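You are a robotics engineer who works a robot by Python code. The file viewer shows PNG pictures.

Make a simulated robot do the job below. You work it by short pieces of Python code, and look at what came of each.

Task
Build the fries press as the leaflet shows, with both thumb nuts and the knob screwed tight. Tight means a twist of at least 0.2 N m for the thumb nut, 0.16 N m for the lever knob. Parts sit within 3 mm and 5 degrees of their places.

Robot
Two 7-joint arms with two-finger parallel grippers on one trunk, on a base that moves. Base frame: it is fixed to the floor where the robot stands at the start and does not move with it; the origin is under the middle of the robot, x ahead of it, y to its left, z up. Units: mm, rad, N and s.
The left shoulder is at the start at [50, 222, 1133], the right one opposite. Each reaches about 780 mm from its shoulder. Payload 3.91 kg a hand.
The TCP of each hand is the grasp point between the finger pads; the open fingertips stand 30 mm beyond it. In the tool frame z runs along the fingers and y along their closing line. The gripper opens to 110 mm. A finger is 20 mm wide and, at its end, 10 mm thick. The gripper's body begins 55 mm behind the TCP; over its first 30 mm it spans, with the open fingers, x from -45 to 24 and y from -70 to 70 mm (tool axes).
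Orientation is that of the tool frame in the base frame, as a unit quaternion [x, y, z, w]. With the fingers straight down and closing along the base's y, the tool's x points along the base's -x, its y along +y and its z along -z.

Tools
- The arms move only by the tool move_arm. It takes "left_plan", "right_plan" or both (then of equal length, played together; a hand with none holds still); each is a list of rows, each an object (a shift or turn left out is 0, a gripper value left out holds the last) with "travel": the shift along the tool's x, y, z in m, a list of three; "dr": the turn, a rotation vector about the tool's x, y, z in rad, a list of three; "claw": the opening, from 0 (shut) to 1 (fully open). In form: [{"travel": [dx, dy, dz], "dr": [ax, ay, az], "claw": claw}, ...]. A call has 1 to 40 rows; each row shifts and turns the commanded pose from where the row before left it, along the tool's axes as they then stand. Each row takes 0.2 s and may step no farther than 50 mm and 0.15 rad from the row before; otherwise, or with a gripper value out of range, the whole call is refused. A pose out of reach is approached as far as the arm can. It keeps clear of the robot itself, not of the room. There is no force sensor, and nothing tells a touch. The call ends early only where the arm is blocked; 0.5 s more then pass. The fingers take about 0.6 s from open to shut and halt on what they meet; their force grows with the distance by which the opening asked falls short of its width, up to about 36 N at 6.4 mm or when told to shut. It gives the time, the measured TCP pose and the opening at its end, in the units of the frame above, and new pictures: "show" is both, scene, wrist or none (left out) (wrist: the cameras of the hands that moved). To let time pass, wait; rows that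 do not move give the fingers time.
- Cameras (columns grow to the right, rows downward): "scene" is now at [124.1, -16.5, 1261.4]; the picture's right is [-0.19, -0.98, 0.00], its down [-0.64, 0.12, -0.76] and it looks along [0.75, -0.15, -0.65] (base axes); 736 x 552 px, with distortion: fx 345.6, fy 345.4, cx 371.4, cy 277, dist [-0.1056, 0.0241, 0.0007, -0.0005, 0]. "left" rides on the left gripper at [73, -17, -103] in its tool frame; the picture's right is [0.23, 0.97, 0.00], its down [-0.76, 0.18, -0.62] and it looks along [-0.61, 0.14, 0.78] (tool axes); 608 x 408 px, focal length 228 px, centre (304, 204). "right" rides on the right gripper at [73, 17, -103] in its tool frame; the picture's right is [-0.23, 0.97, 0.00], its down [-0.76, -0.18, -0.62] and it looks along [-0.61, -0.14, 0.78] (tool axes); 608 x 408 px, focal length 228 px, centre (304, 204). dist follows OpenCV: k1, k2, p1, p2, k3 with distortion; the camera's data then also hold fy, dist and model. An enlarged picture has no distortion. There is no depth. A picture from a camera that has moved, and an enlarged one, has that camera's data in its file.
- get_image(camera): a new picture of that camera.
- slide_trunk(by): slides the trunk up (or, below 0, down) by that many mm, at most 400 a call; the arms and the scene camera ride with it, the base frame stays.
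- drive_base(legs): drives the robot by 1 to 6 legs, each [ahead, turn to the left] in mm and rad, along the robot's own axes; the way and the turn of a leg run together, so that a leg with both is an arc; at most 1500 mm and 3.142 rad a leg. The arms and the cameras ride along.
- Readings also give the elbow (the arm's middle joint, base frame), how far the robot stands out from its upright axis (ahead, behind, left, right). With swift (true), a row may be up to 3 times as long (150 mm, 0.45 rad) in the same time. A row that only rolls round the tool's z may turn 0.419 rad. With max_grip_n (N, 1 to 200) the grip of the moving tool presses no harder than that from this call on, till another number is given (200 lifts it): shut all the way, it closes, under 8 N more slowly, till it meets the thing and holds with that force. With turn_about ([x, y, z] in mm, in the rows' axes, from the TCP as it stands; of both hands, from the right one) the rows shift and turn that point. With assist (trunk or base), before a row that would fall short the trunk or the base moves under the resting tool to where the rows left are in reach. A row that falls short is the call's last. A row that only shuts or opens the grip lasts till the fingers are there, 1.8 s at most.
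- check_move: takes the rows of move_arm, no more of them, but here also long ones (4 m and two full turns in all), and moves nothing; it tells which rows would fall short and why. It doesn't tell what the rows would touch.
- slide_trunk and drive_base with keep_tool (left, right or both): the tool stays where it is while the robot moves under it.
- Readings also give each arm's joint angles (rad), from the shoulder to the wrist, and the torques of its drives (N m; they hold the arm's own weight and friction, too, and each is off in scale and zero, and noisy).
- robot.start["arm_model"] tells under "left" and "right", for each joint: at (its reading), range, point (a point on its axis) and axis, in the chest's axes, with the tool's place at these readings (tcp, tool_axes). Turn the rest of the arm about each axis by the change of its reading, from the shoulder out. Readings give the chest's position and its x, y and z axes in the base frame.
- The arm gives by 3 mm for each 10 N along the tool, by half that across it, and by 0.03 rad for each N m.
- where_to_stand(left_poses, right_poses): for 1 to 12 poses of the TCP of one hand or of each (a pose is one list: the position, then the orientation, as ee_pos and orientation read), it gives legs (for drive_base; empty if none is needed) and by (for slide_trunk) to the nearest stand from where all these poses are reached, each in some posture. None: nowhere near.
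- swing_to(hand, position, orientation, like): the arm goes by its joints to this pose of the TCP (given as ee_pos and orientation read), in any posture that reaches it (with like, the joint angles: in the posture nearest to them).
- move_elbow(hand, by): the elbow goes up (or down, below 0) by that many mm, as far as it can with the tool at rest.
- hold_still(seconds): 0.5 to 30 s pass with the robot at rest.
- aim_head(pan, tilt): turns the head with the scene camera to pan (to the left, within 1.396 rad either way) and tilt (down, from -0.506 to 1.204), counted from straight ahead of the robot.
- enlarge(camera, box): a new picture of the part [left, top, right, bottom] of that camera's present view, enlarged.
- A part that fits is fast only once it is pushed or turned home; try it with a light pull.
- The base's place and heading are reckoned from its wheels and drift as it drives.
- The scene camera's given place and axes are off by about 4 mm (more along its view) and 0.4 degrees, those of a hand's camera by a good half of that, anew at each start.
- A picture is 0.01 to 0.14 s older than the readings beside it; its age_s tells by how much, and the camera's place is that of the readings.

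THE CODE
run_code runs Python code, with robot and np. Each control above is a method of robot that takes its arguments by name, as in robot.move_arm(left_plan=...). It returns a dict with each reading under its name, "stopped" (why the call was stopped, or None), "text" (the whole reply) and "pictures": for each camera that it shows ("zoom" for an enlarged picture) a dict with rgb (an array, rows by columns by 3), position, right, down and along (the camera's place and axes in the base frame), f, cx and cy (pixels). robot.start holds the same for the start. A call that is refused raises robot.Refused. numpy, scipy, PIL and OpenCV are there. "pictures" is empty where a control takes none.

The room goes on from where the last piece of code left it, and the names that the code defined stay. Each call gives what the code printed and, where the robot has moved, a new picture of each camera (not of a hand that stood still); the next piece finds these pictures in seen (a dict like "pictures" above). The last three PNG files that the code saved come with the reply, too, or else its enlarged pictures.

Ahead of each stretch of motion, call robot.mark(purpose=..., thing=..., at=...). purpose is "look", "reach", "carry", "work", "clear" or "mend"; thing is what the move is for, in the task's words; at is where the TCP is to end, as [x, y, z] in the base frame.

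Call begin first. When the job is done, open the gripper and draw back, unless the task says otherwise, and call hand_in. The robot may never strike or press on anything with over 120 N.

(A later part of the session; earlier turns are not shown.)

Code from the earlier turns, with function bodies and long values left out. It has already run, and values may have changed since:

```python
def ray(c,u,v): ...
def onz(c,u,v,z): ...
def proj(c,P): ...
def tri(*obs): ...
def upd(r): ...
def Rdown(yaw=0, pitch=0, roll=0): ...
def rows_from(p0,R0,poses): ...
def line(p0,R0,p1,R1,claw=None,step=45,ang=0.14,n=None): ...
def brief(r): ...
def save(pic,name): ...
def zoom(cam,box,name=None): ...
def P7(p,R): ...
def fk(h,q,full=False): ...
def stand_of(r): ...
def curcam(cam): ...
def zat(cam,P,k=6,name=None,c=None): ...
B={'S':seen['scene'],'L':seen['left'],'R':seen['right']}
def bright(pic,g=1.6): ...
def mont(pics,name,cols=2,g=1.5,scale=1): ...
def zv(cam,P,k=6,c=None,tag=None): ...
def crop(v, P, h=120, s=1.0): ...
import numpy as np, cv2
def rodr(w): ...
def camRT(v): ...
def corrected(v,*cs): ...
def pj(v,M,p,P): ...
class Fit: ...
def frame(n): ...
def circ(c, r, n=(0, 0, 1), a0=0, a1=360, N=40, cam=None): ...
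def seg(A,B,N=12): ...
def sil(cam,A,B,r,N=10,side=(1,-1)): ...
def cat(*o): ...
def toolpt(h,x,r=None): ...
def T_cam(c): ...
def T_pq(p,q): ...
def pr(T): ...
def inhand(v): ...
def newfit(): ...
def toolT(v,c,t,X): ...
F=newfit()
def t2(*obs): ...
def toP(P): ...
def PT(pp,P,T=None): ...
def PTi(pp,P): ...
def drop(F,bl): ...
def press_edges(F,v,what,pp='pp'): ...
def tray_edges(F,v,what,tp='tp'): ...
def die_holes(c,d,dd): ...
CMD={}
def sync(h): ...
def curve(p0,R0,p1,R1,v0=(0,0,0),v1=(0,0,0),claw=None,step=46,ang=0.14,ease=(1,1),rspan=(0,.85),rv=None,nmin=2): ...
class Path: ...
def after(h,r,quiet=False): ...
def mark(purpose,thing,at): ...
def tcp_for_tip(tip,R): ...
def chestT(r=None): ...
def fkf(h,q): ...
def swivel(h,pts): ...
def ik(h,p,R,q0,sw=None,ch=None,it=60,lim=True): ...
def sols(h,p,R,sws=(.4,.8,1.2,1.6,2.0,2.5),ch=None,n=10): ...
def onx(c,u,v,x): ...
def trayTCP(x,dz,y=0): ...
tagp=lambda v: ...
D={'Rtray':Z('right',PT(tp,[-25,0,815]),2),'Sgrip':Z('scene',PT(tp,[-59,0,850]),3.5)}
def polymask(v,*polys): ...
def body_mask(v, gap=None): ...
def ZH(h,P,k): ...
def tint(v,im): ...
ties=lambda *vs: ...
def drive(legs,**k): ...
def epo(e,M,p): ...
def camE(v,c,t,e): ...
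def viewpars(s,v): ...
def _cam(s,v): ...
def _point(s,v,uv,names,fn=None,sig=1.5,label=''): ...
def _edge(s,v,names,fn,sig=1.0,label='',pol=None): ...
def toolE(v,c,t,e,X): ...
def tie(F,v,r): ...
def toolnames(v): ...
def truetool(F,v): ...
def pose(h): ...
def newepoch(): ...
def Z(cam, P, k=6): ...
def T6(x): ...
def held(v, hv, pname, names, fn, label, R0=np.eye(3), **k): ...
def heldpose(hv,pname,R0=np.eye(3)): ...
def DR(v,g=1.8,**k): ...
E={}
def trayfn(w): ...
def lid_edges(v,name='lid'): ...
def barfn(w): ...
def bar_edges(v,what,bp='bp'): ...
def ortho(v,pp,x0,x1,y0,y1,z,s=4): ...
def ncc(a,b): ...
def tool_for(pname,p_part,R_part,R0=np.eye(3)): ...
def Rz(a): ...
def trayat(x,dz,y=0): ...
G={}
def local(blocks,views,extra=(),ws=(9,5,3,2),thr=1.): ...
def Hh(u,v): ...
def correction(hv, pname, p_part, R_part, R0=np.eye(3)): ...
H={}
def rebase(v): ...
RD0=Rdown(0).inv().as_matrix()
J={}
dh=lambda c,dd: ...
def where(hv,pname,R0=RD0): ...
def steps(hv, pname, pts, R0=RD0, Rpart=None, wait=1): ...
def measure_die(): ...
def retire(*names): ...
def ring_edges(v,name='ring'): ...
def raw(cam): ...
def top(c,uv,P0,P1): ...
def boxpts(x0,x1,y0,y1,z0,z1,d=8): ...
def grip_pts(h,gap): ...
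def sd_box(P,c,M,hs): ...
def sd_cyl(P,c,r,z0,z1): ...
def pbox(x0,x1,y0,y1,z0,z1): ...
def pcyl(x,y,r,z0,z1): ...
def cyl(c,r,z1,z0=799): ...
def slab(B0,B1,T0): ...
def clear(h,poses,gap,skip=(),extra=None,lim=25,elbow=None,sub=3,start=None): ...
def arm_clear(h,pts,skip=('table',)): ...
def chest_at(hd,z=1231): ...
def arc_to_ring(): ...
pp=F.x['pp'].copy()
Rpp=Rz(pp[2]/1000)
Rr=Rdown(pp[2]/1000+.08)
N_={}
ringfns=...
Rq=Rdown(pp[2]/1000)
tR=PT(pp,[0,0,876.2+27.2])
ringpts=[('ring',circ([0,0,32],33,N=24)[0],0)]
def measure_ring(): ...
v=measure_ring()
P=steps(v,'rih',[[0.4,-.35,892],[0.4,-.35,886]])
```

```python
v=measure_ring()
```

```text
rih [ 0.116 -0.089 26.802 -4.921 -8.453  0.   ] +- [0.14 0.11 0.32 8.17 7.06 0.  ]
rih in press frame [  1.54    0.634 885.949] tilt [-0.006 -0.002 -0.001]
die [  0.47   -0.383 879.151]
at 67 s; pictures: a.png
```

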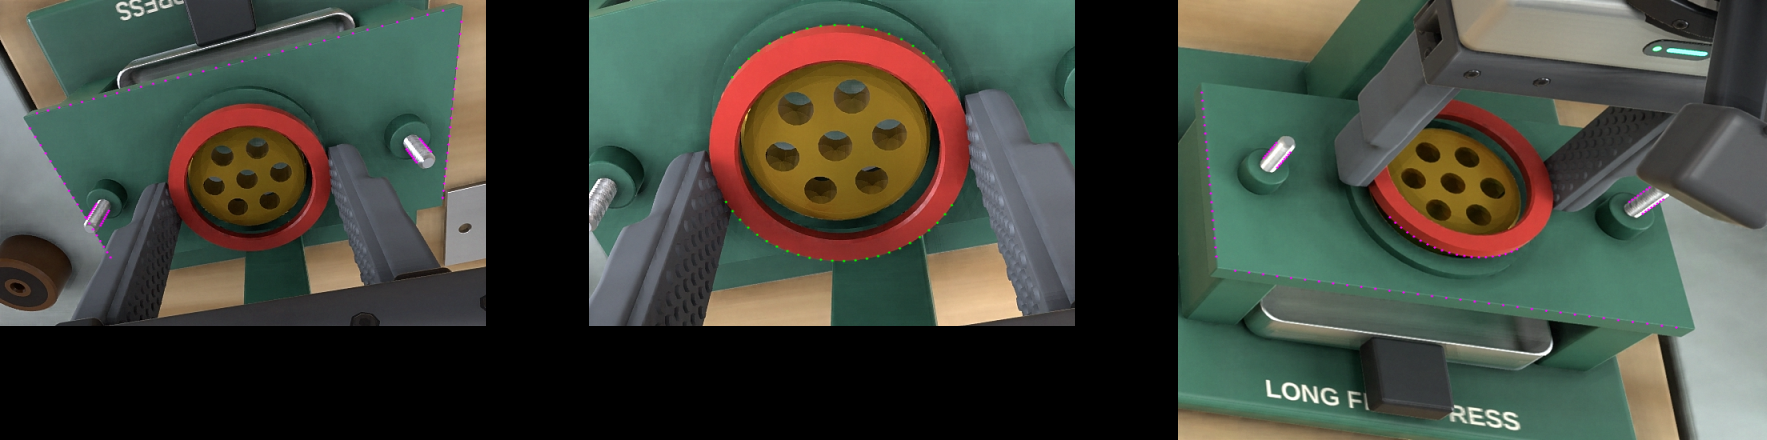

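```python
def shifts(hv,pname,pts,R0=RD0,wait=1):
    # as steps, but with no turn of the hand
    h=hv['cam'];P=Path(h);p,_=heldpose(hv,pname,R0);c=CMD[h][0]
    for x in pts: P.line(c+PT(F.x['pp'],x)-p,n=1)
    return P.wait(wait)
P=shifts(v,'rih',[[0.4,-.35,885.3],[0.4,-.35,883],[0.4,-.35,879.5],[0.4,-.35,876.3]]);r=P.go()
```

```text
t 68.4 right [ 820.276 -576.051  902.2  ] err [-1.5 -0.3  0. ] [ 7. -4.  2.] gap 65.1 
  q [0.885, 1.573, -1.407, 2.173, 1.255, -1.157, 1.007] tq [4.2, 6.5, 3.81, 1.12, -0.01, 0.17, -0.1] elbow [707.7, -809.1, 1217.4] chest z 1227.2 stopped: None
at 68 s; pictures: scene, right
```

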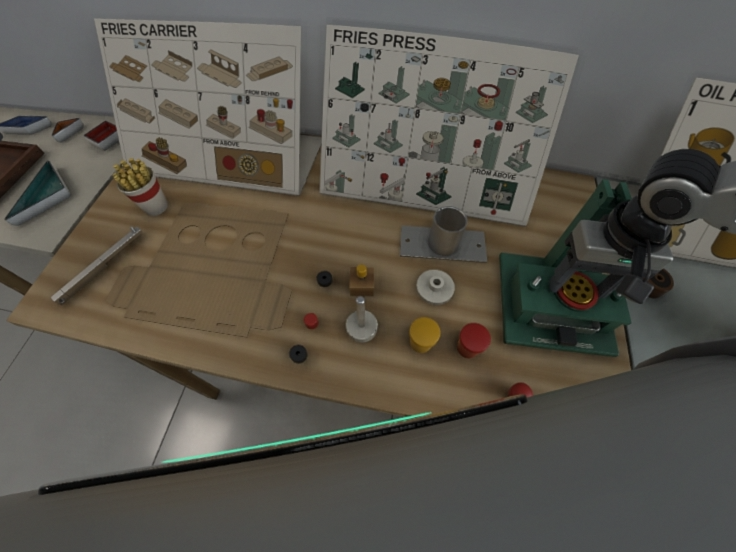

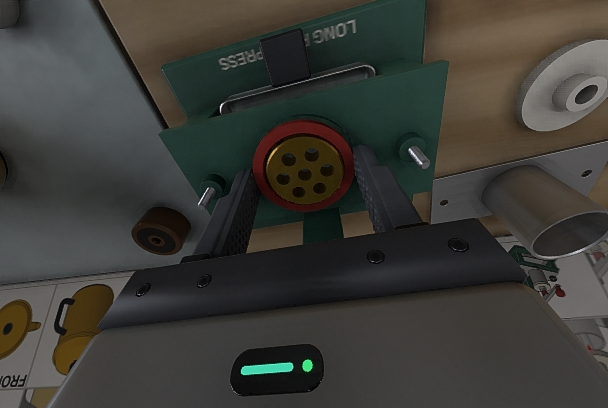

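```python
v=measure_ring()
```

```text
rih [ 0.178 -0.096 26.568 -5.517 -5.044  0.   ] +- [0.15 0.12 0.33 8.19 7.18 0.  ]
rih in press frame [  0.576  -1.298 876.319] tilt [-0.005  0.    -0.001]
die [  0.47   -0.383 879.151]
at 68 s; pictures: a.png
```

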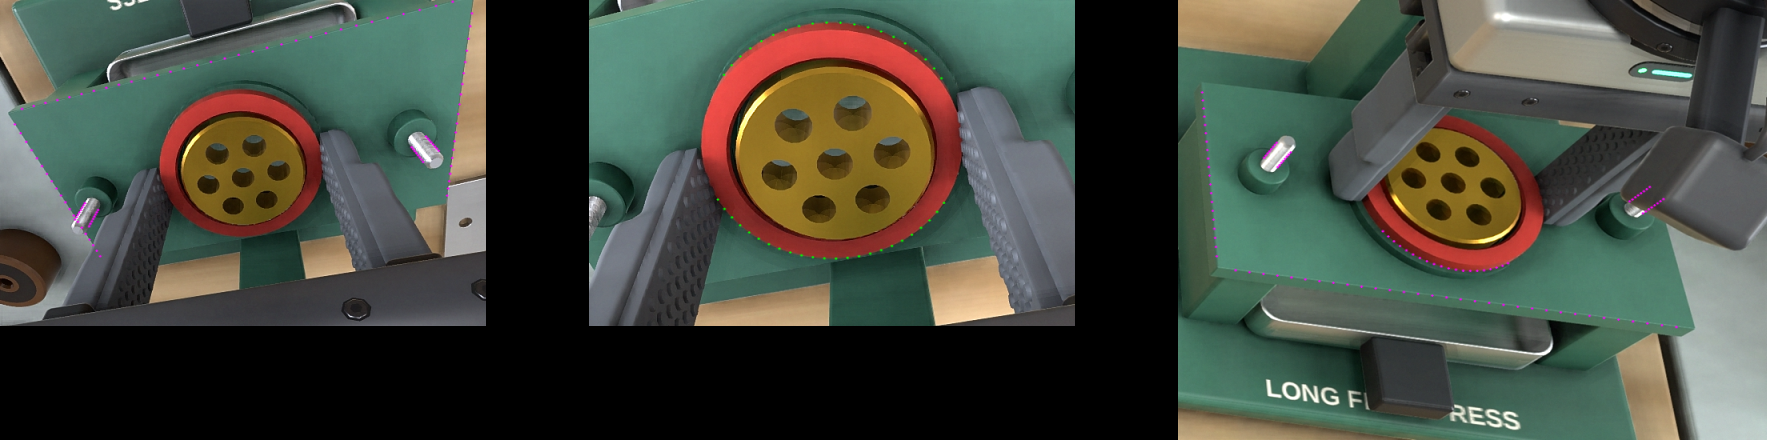

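```python
drop(F,[b for b in F.blocks if 'rih' in b['names']])
P=shifts(v,'rih',[[0.4,-.6,876.0]],wait=0).grip(76/110).by([0,0,8],n=1).by([-3,0,24],n=1)
mark('clear','ring',P.end[0]);r=P.go(quiet=True)
bp=F.x['bp'].copy();bard=F.x['bard'].copy();Rb=Rdown(bp[2]/1000);gB=np.array([bp[0],bp[1],bard[3]-3]);print(bp,bard)
P=Path('right').curve(gB+[0,0,50],Rb,v0=Rpp.apply([-15,70,60]),v1=Rpp.apply([-90,10,75]),step=38,claw=80/110,ease=(0,1)).wait()
clear('right',P.P+[(gB,Rb)],80,start=CMD['right'],skip=('barrel',))
mark('reach','barrel',gB)
if 'short' not in P.check()['text']: r=P.go()
```

```text
[ 891.95  -359.162  244.161] [ 66.984   4.132 802.86  871.62   28.877  34.992  79.951]
clearance: finger-studL 16 (row 0), body-post 17 (row 0)
10 rows: every row is in reach
t 71.9 right [ 890.382 -360.621  920.2  ] err [-1.6 -1.5  1.6] [2. 0. 1.] gap 79.8 
  q [1.141, 0.827, -1.381, 1.703, 1.267, -1.482, 1.14] tq [10.96, 2.72, 5.29, 1.59, -0.19, 0.05, 0.0] elbow [817.1, -637.1, 1142.2] chest z 1230.0 stopped: None
at 72 s; pictures: scene, right
```

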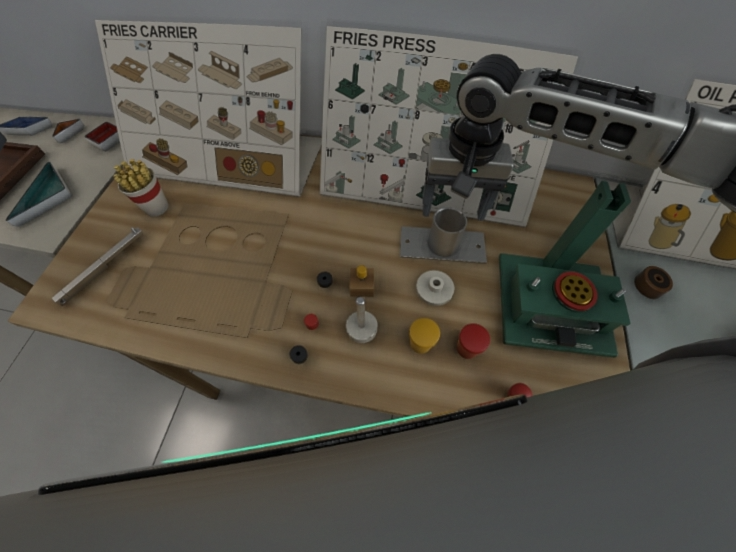

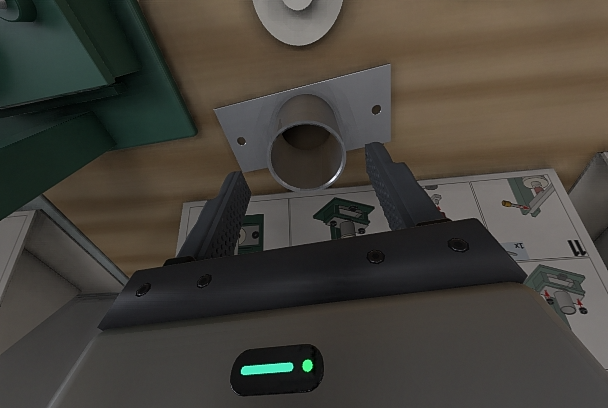

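```python
Q={};Q['R']=ZH('right',[bp[0],bp[1],835],2.4);Q['S']=Z('scene',PT(pp,[-15,0,875]),5.5);Q['Sb']=Z('scene',[bp[0],bp[1],830],5)
F.par('ring2',PT(pp,[0.4,-.6,876]))
new=bar_edges(Q['R'],'hL hR top F L R')+bar_edges(Q['Sb'],'hL hR F L R')+press_edges(F,Q['S'],'rimO brF brL brB stL stR')+[F.edge(Q['S'],['die2','died'],die_holes,label='dieH')]
nr=[F.edge(Q['S'],['ring2','ringd'],lambda c,p,d:circ(p,d[0],a0=95,a1=265,N=24,cam=c),label='ringO'),F.edge(Q['S'],['ring2','ringd'],lambda c,p,d:circ(p-[0,0,d[2]],d[0],a0=-70,a1=70,N=20,cam=c),label='ringB')]
F.prior['ring2']=(F.x['ring2'].copy(),np.array([3,3,.3]))
local(new+nr,[Q['R'],Q['S']],['ring2','bard'],ws=(10,6,3,2));F.report(new+nr,lim=.4);print('ring',PTi(pp,F.x['ring2']));F.show('bard')
p,R=truetool(F,Q['R']);print(p,CMD['right'][0])
mont([DR(Q['R']),DR(Q['S'])],'a.png')
```

```text
right71.9 barhL 16 / 16 med|r| 0.41 mean -0.22
  right71.9 bartop 16 / 24 med|r| 1.98 mean -0.39
  scene71.9 ringO 24 / 24 med|r| 0.40 mean -0.41
ring [  0.669  -1.175 876.106]
bard [ 66.985   4.141 802.838 871.598  28.898  34.942  79.94 ] +- [0.05 0.04 0.07 0.17 0.07 0.07 0.05]
[ 890.119 -360.793  920.476] [ 891.95  -359.162  918.62 ]
at 72 s; pictures: a.png
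```

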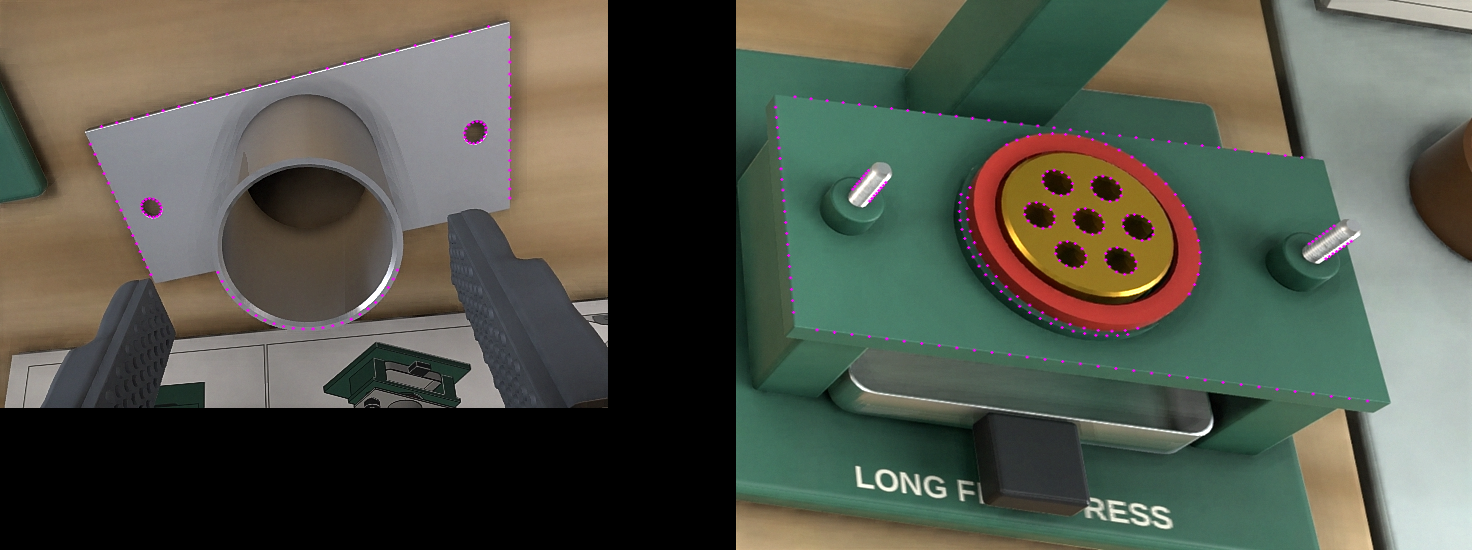

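```python
rebase(Q['R']);P=Path('right')
for dz in (38,20,6,0): P.line(gB+[0,0,dz],Rb,n=1)
mark('reach','barrel',gB);r=P.wait().grip(0).go(max_grip_n=200)
hB=gB[2]-798.8   # TCP above the plate's underside
barpts=[('plate',boxpts(-35,35,-80,80,hB-4,hB),0)]
tB=PT(pp,[0,0,876.1+hB])
P=Path('right').by([0,0,8],n=1).by([0,0,26],n=1).curve(tB+[0,0,32],Rq,v0=Rpp.apply([-25,0,110]),v1=Rpp.apply([-50,115,45]),step=34,ease=(0,1),rspan=(0,.6)).wait()
clear('right',P.P[1:],58,extra=barpts,skip=('barrel','table'))
```

```text
t 74.0 right [ 893.482 -359.319  866.1  ] err [ 1.5 -0.2 -2.5] [ 2. -2.  1.] gap 57.8 
  q [1.072, 0.777, -1.442, 1.592, 1.208, -1.358, 1.108] tq [11.44, 2.32, 5.15, 1.49, 0.05, -0.07, -0.07] elbow [814.6, -626.1, 1124.7] chest z 1230.5 stopped: None
clearance: plate-studR 13 (row 10), plate-studL 13 (row 10), plate-post 24 (row 6)
at 74 s; pictures: scene, right
```

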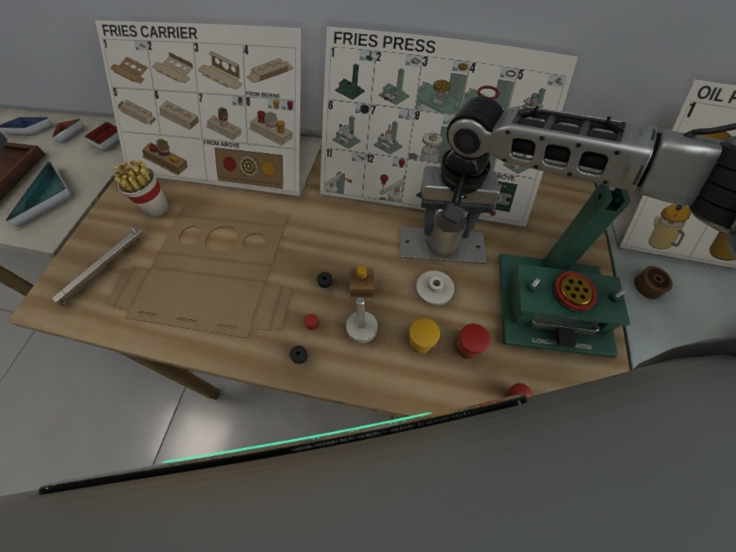

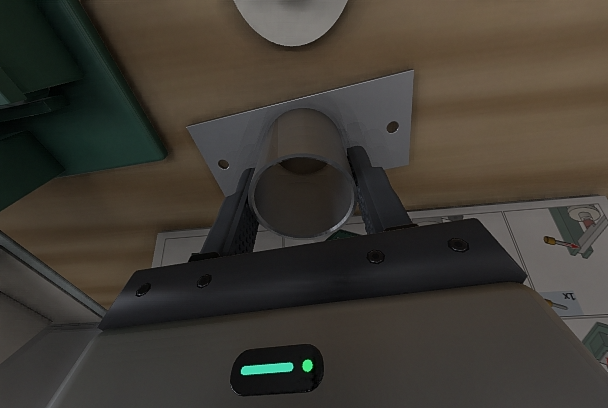

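```python
retire('bp');mark('carry','barrel',tB)
if 'short' not in P.check()['text']: r=P.go()
```

```text
13 rows: every row is in reach
t 77.4 right [ 819.275 -574.052  975.6  ] err [ 0.2  0.6 -2.3] [ 0. -2. -3.] gap 57.8 
  q [1.059, 1.67, -1.342, 2.272, 1.422, -1.325, 0.96] tq [5.05, 4.74, 4.93, 0.77, -0.1, -0.13, -0.01] elbow [687.5, -818.1, 1239.8] chest z 1230.7 stopped: None
at 77 s; pictures: scene, right
```

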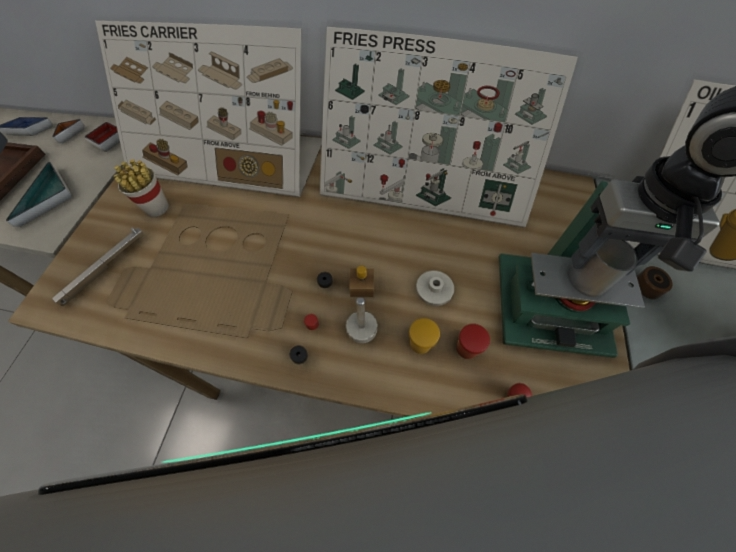

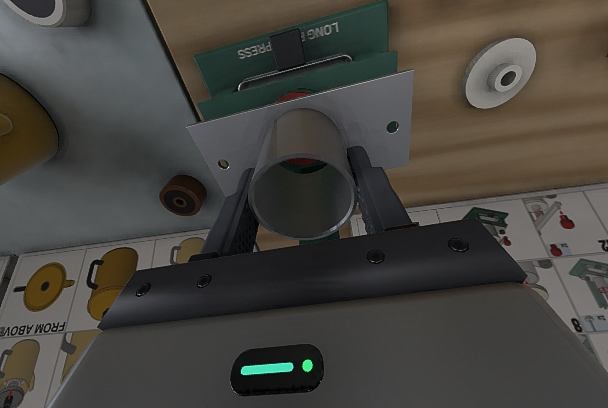

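```python
F.par('bih',[1.5,0,hB-4-2,0,0,0],[3,1,3,40,40,40])
def measure_bar(show=True):
    v=ZH('right',PT(pp,[-15,0,890]),2);s=Z('scene',PT(pp,[-10,0,895]),5)
    drop(F,[b for b in F.blocks if 'bih' in b['names']]);F.par('bih',F.x['bih'],[3,1,3,40,40,40])
    nt=[held(v,v,'bih',['bard'],barfn(w),'bar'+w,RD0) for w in 'hL hR F L R'.split()]+[held(s,v,'bih',['bard'],barfn(w),'bar'+w,RD0) for w in 'hL F L'.split()]
    new=press_edges(F,v,'brF')+press_edges(F,s,'brF brL')+base_edges(v,'F L R')+base_edges(s,'F L')
    local(new+nt,[v,s],['bih'],ws=(12,8,4,2));F.report(new+nt,lim=.5);F.show('bih');p,R=where(v,'bih')
    for sg in (1,-1): print('hole',sg,PTi(F.x['pp'],p+R.apply([0,67*sg,-4]))-[0,67*sg,0])
    mont([DR(v),DR(s)],'a.png',cols=2);return v
# the lettering on the base plate as a landmark: corners found by matching patches
TXT=[(-63.5,y) for y in (-40,-20,20,40)]
def text_points(v,ref=None,pts=TXT,sig=.7):
    ref=ref or B['Spress'];o=[];zb=F.x['base'][3];pp=F.x['pp']
    for x,y in pts:
        a=ortho(ref,pp,x-6,x+6,y-9,y+9,zb).mean(2).astype(np.float32);b=ortho(v,pp,x-10,x+10,y-13,y+13,zb).mean(2).astype(np.float32)
        cc=cv2.matchTemplate(b,a,cv2.TM_CCOEFF_NORMED);i,j=np.unravel_index(cc.argmax(),cc.shape)
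        if cc.max()<.8 or min(i,j)==0 or i==cc.shape[0]-1 or j==cc.shape[1]-1: continue
        di=(cc[i-1,j]-cc[i+1,j])/(2*(cc[i-1,j]-2*cc[i,j]+cc[i+1,j]));dj=(cc[i,j-1]-cc[i,j+1])/(2*(cc[i,j-1]-2*cc[i,j]+cc[i,j+1]))
        P_=PT(pp,[x-(i+di-16)/4,y-(j+dj-16)/4,zb]);M,p=F.cam(v);uv=pj(v,M,p,P_)[0]
        o.append(F.point(v,uv,['pp','base'],lambda p,b,x=x,y=y:PT(p,[x,y,b[3]]),sig=sig,label='txt%d'%y))
    return o
def base_edges(v,what): return text_points(v)
F.x['base'][3]=814.7
tp_=text_points(B['Spress'])+text_points(B['Rpress'])+text_points(E['Rpress'])+text_points(G['S'])+text_points(J['S'])+text_points(Q['S']);F.solve(['base'],tp_);F.show('base');F.report(tp_,lim=.8)
v=measure_bar()
```

```text
base [-73.     98.     93.    814.696] +- [1000.   1000.   1000.      0.11]
  right77.4 txt40 [ 0.6 -0.1]
  zero barhR 16 / 16 med|r| 0.58 mean -0.07
  scene77.4 barhL 7 / 16 med|r| 1.25 mean 0.59
  scene77.4 barF 12 / 24 med|r| 2.93 mean 2.89
bih [ 1.622  0.452 63.511 12.001 -1.102  2.53 ] +- [0.12 0.13 0.19 3.88 8.7  2.09]
bih in press frame [ -1.495   2.108 911.748] tilt [-0.011 -0.003  0.001]
hole 1 [ -1.531   2.06  907.01 ]
hole -1 [ -1.439   2.068 908.486]
at 77 s; pictures: a.png
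```

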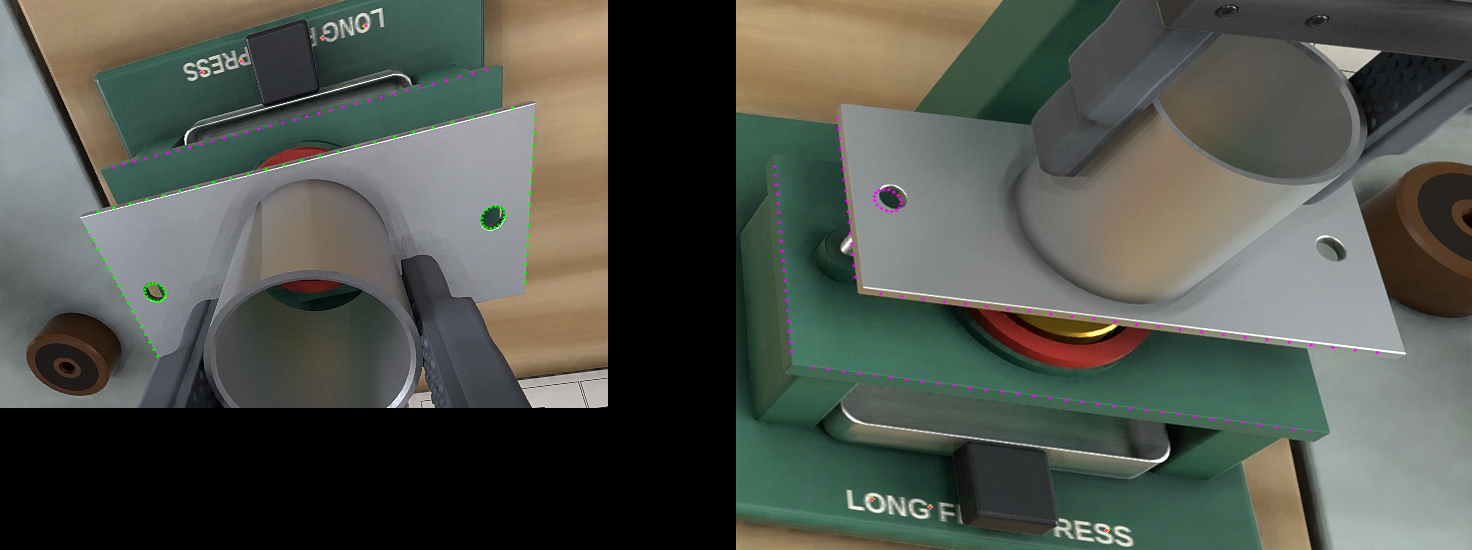

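```python
TXT[:]=[(-63.5,y) for y in (-42,-30,30,42)]
def lower(fn,dz): 
    def g(c,d):
        P,T=fn(c,d);return P-[0,0,dz],T
    return g
def measure_bar(more=''):
    v=ZH('right',PT(pp,[-15,0,890]),2);s=Z('scene',PT(pp,[-10,0,895]),5)
    drop(F,[b for b in F.blocks if 'bih' in b['names'] or b.get('v',{}).get('tag') in (v['tag'],s['tag'])]);F.par('bih',F.x['bih'],[3,1,3,40,40,40])
    F.x[tagp(s)][:]=0
    nt=[held(v,v,'bih',['bard'],barfn(w),'bar'+w,RD0) for w in 'hL hR F L R'.split()]
    ns=[held(s,v,'bih',['bard'],barfn(w),'bar'+w,RD0) for w in 'hL hR R'.split()]+[held(s,v,'bih',['bard'],lower(barfn('L'),4),'barLlow',RD0)]
    new=press_edges(F,v,'brF')+press_edges(F,s,'brF brL')+text_points(v)+text_points(s)
    local(new+nt,[v,s],['bih'],ws=(8,4));local(new+nt+ns,[v,s],['bih'],ws=(8,5,3,2));F.report(new+nt+ns,lim=.5);F.show('bih');p,R=where(v,'bih')
    for sg in (1,-1): print('hole',sg,PTi(F.x['pp'],p+R.apply([0,67*sg,-4]))-[0,67*sg,0])
    mont([DR(v),DR(s)],'a.png',cols=2);return v
v=measure_bar()
```

```text
scene77.4 brL 20 / 20 med|r| 0.50 mean 0.48
  right77.4 txt30 [ 0.6 -0.2]
  right77.4 txt42 [ 0.7 -0.2]
bih [ 1.72  -0.004 63.127 -0.578  3.003 -0.84 ] +- [0.11 0.1  0.18 2.23 5.97 1.59]
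bih in press frame [ -1.625   1.457 912.99 ] tilt [0.002 0.002 0.004]
hole 1 [ -1.868   1.464 909.123]
hole -1 [ -1.395   1.465 908.857]
at 77 s; pictures: a.png
```

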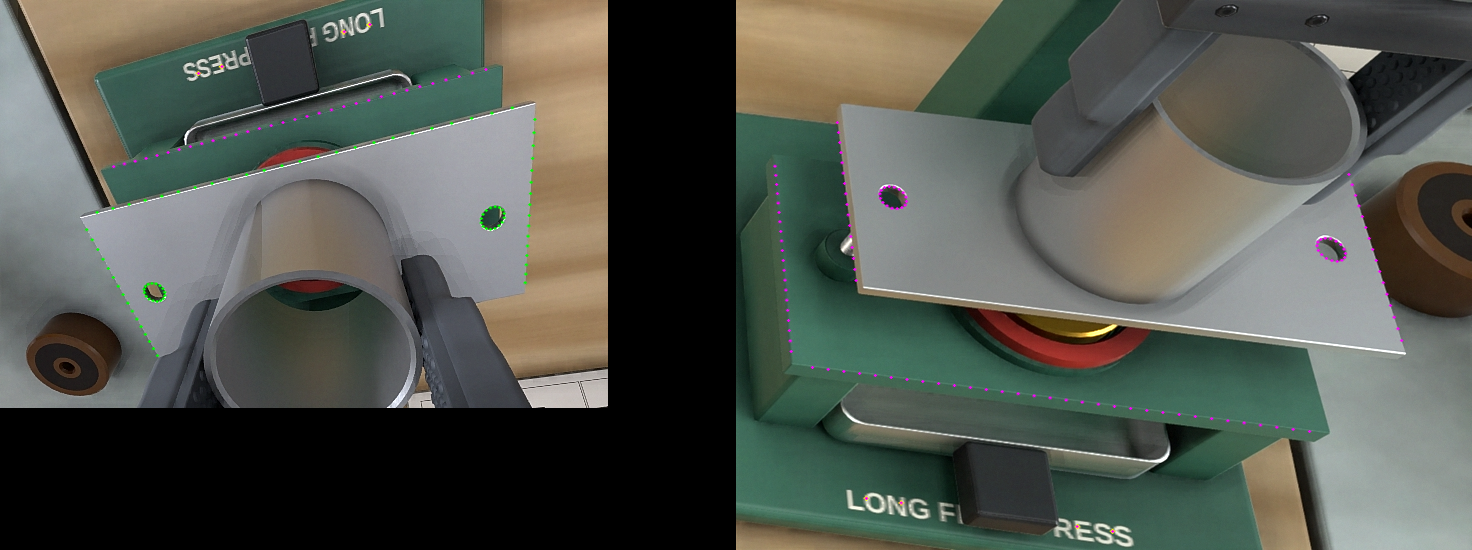

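```python
r=shifts(v,'bih',[[0,0,908],[0,0,903.5],[0,0,900.5]]).go()
```

```text
t 78.7 right [ 820.374 -572.951  964.   ] err [-0.6  2.8 -1.4] [ 0. -2. -3.] gap 57.8 
  q [1.035, 1.653, -1.363, 2.253, 1.393, -1.29, 0.962] tq [5.06, 5.76, 4.88, 0.85, -0.03, -0.06, -0.03] elbow [689.3, -819.2, 1235.6] chest z 1230.7 stopped: None
at 79 s; pictures: scene, right
```

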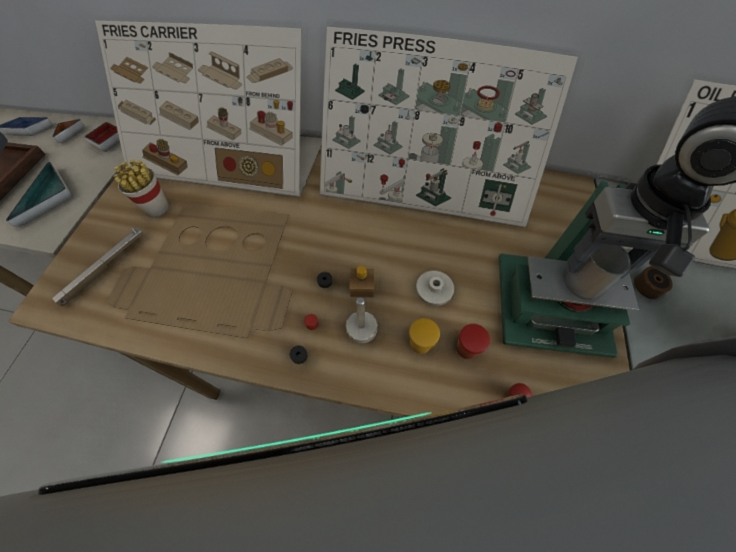

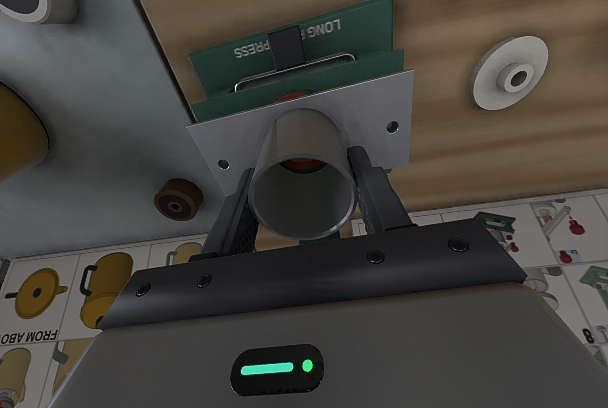

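```python
v=measure_bar()
```

```text
Traceback (most recent call last):
  File "code79", line 1, in <module>
    v=measure_bar()
  File "code77", line 10, in measure_bar
    F.x[tagp(s)][:]=0
    ~~~^^^^^^^^^
KeyError: 't_scene78.7'
at 79 s; pictures: 312_zoom.png, 314_zoom.png
```

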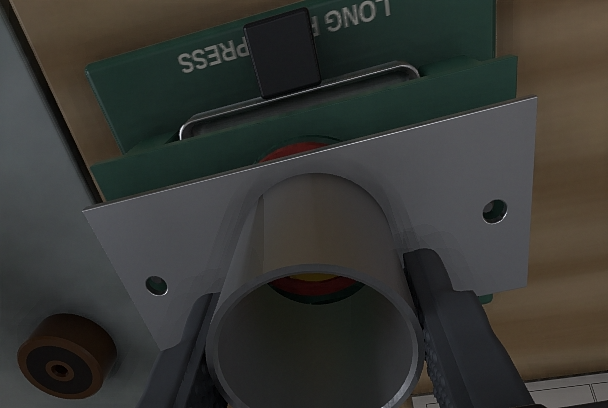

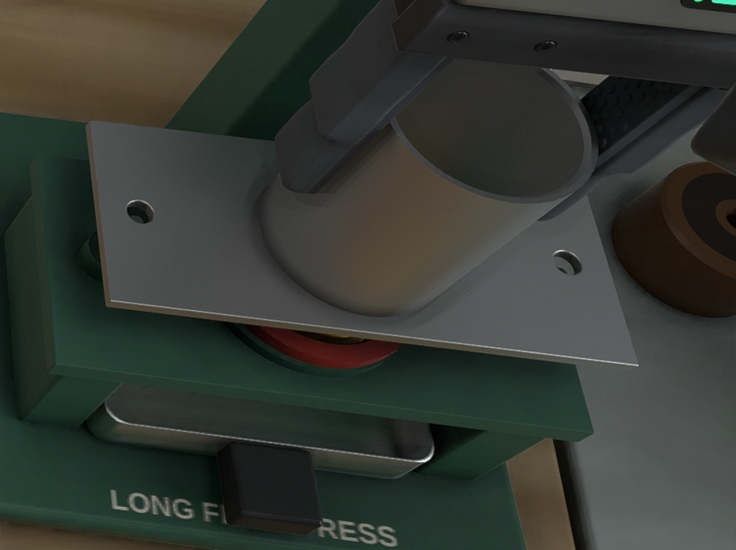

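```python
def fresh(*vs):
    # forget what was fitted to these views before
    tags=[v['tag'] for v in vs];drop(F,[b for b in F.blocks if b.get('v',{}).get('tag') in tags or b.get('v',{}).get('src') in tags])
    for v in vs: F.viewpars(v);F.x[tagp(v)][:]=0
def measure_bar():
    v=ZH('right',PT(pp,[-15,0,890]),2);s=Z('scene',PT(pp,[-10,0,895]),5);fresh(v,s)
    drop(F,[b for b in F.blocks if 'bih' in b['names']]);F.par('bih',F.x['bih'],[3,1,3,40,40,40])
    nt=[held(v,v,'bih',['bard'],barfn(w),'bar'+w,RD0) for w in 'hL hR F L R'.split()]
    ns=[held(s,v,'bih',['bard'],barfn(w),'bar'+w,RD0) for w in 'hL hR R'.split()]+[held(s,v,'bih',['bard'],lower(barfn('L'),4),'barLlow',RD0)]
    new=press_edges(F,v,'brF')+press_edges(F,s,'brF brL')+text_points(v)+text_points(s)
    local(new+nt,[v,s],['bih'],ws=(8,4));local(new+nt+ns,[v,s],['bih'],ws=(8,5,3,2));F.report(new+nt+ns,lim=.5);F.show('bih');p,R=where(v,'bih')
    for sg in (1,-1): print('hole',sg,PTi(F.x['pp'],p+R.apply([0,67*sg,-4]))-[0,67*sg,0])
    mont([DR(v),DR(s)],'a.png',cols=2);return v
v=measure_bar()
```

```text
scene78.7 brL 20 / 20 med|r| 0.62 mean 0.48
bih [ 1.725 -0.027 63.228 -1.718  3.434 -1.079] +- [0.11 0.1  0.18 2.23 6.1  1.56]
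bih in press frame [  0.319   1.214 900.537] tilt [0.003 0.002 0.004]
hole 1 [  0.026   1.225 896.747]
hole -1 [  0.595   1.227 896.327]
at 79 s; pictures: a.png
```

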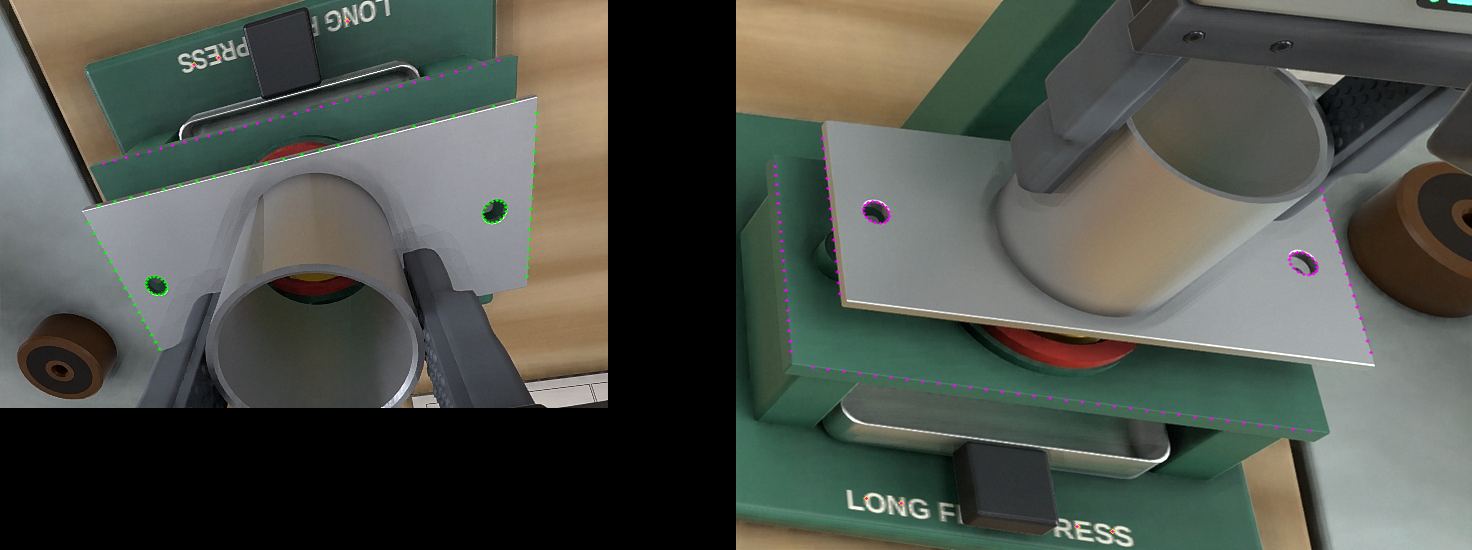

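```python
r=shifts(v,'bih',[[0.1,-.2,899],[0.1,-.2,896],[0.1,-.2,892],[0.1,-.2,888],[0.1,-.2,885]]).go()
```

```text
t 80.1 right [ 821.176 -576.751  947.7  ] err [ 0.2  0.5 -2.2] [ 0. -2. -3.] gap 57.8 
  q [1.004, 1.644, -1.389, 2.236, 1.356, -1.243, 0.962] tq [4.44, 6.26, 4.71, 1.13, -0.17, -0.13, -0.03] elbow [690.4, -814.9, 1233.8] chest z 1230.7 stopped: None
at 80 s; pictures: scene, right
```

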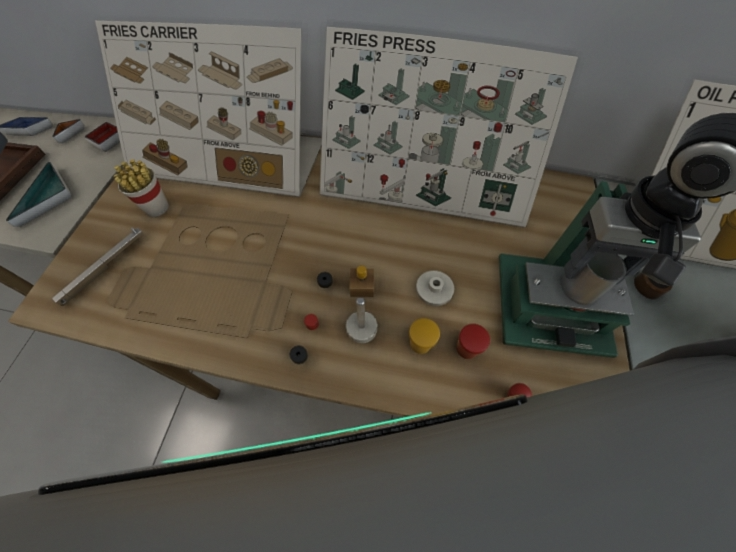

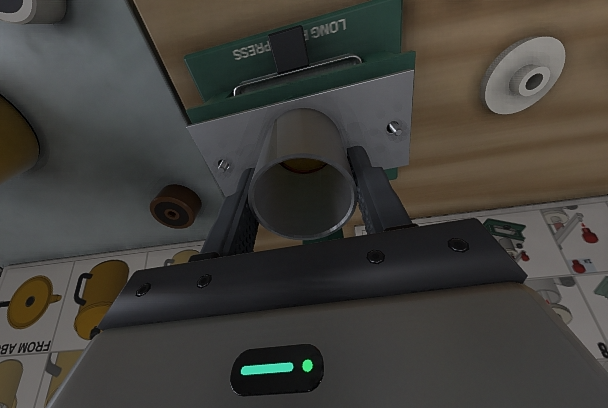

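```python
v=measure_bar()
```

```text
right80.1 brF 32 / 32 med|r| 0.54 mean -0.45
  scene80.1 brF 32 / 32 med|r| 1.43 mean -1.15
  right80.1 txt-42 [1.  0.2]
  right80.1 txt-30 [1.  0.2]
  scene80.1 txt-30 [-0.3 -0.5]
  zero barhL 16 / 16 med|r| 0.72 mean -0.45
  zero barhR 15 / 16 med|r| 0.53 mean -0.46
  scene80.1 barhL 14 / 16 med|r| 0.55 mean 0.41
  scene80.1 barhR 13 / 16 med|r| 0.69 mean -0.50
bih [ 1.621 -0.045 63.324 -1.493  0.888 -0.646] +- [0.11 0.11 0.19 2.32 6.41 1.65]
bih in press frame [ -0.101  -1.808 884.717] tilt [ 0.004 -0.001  0.005]
hole 1 [ -0.399  -1.794 880.967]
hole -1 [  0.205  -1.792 880.468]
at 80 s; pictures: a.png
```

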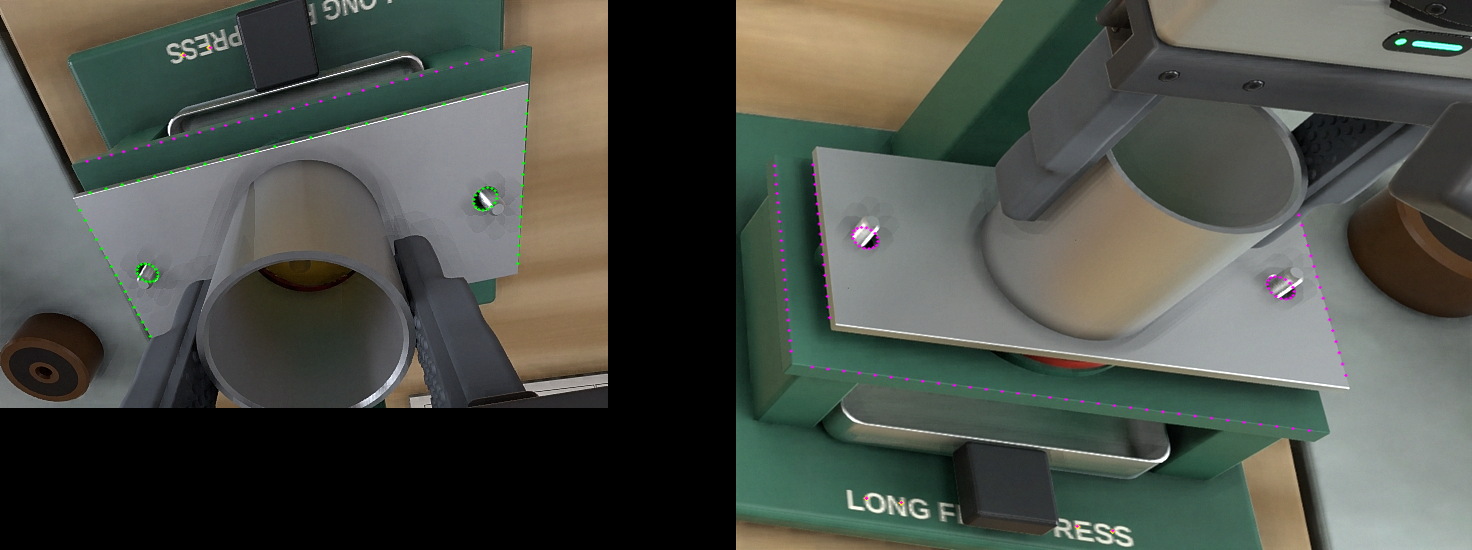

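```python
r=shifts(v,'bih',[[0.2,-.4,884],[0.2,-.4,882],[0.2,-.4,879.6]]).go()
```

```text
t 81.1 right [ 821.476 -576.451  943.   ] err [ 0.5 -0.7 -1.8] [ 0. -2. -3.] gap 57.8 
  q [0.995, 1.63, -1.396, 2.227, 1.342, -1.236, 0.972] tq [4.18, 5.44, 4.44, 1.02, -0.15, 0.02, -0.01] elbow [695.2, -813.2, 1232.1] chest z 1230.7 stopped: None
at 81 s; pictures: scene, right
```

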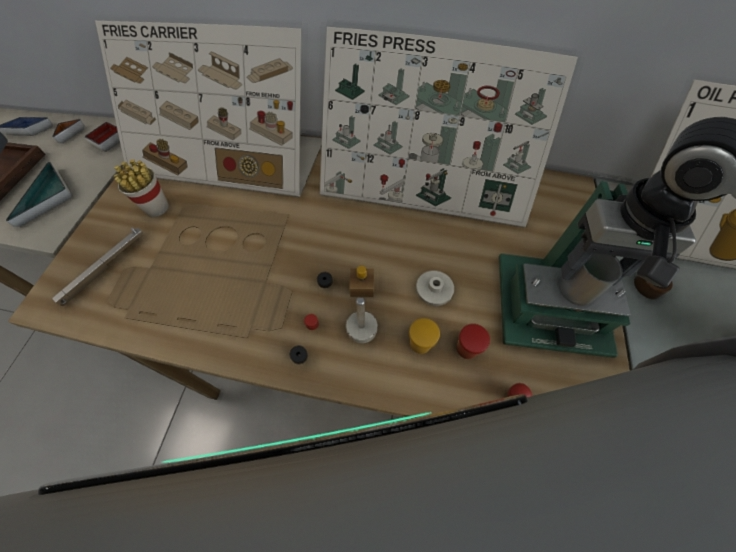

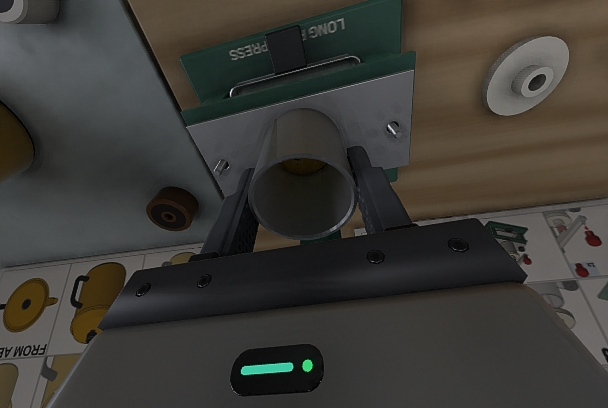

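```python
v=measure_bar()
```

```text
scene81.1 brF 32 / 32 med|r| 1.32 mean -1.06
  scene81.1 brL 20 / 20 med|r| 0.54 mean 0.39
  right81.1 txt-30 [0.5 0.1]
  scene81.1 txt-42 [-0.  -0.5]
  scene81.1 txt-30 [-0.2 -0.6]
  zero barhL 14 / 16 med|r| 0.74 mean -0.54
  scene81.1 barhL 14 / 16 med|r| 0.57 mean 0.47
bih [ 1.621 -0.091 63.173 -2.818  1.38  -0.401] +- [0.11 0.11 0.19 2.4  6.29 1.66]
bih in press frame [  0.591   0.116 879.917] tilt [ 0.004 -0.     0.003]
hole 1 [  0.372   0.132 876.188]
hole -1 [  0.814   0.133 875.647]
at 81 s; pictures: a.png
```

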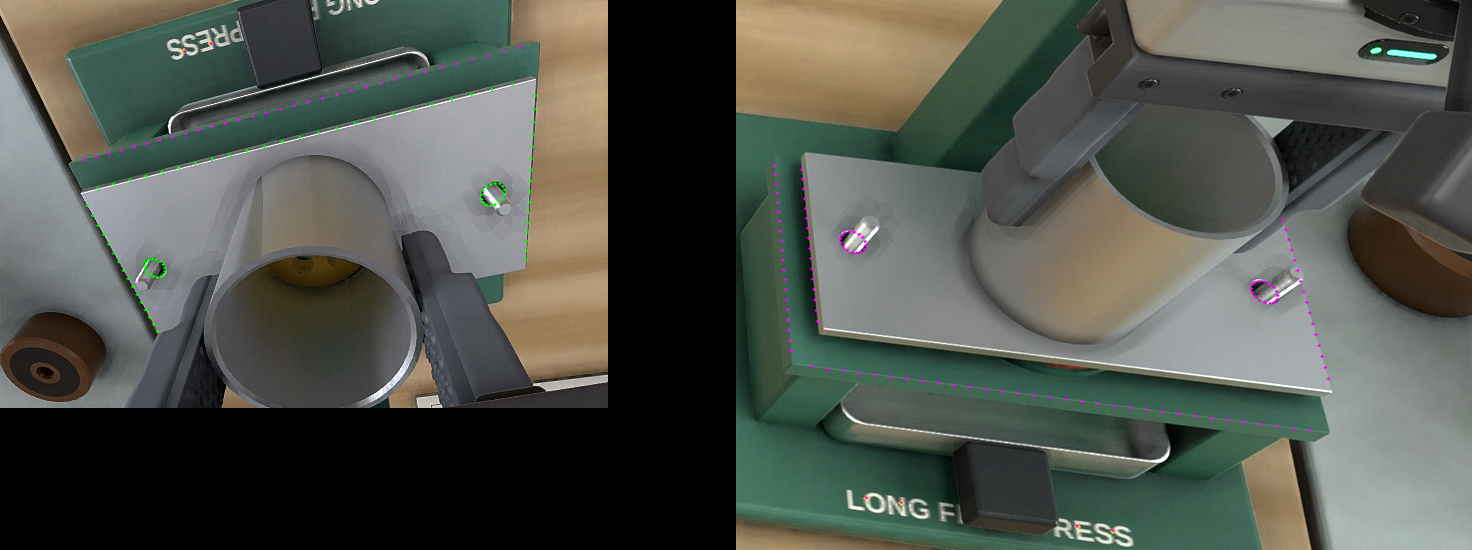

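```python
def overlay_tool(v,hv,pts_lines,g=1.8):
    im=np.ascontiguousarray(bright(v,g));p,R=truetool(F,hv);M,c=F.cam(v)
    for col,L in pts_lines:
        q=pj(v,M,c,R.apply(np.array(L,float))+p);cv2.polylines(im,[np.round(q*16).astype(np.int32)],True,col,1,cv2.LINE_AA,4)
    return im
def rect(x0,x1,y,z): return [[x0,-y,z],[x1,-y,z],[x1,y,z],[x0,y,z]]
Ls=[((255,0,0),rect(-45,24,66,-55)),((255,255,0),rect(-45,24,66,-72)),((0,255,255),rect(-45,24,58,-100))]
mont([overlay_tool(H['S'],H['R'],Ls),overlay_tool(G['S'],G['R'],Ls),overlay_tool(N_['S'],N_['R'],Ls),overlay_tool(D['Lt3'],D['Rtray'],Ls)],'a.png')
```

```text
at 81 s; pictures: a.png
```

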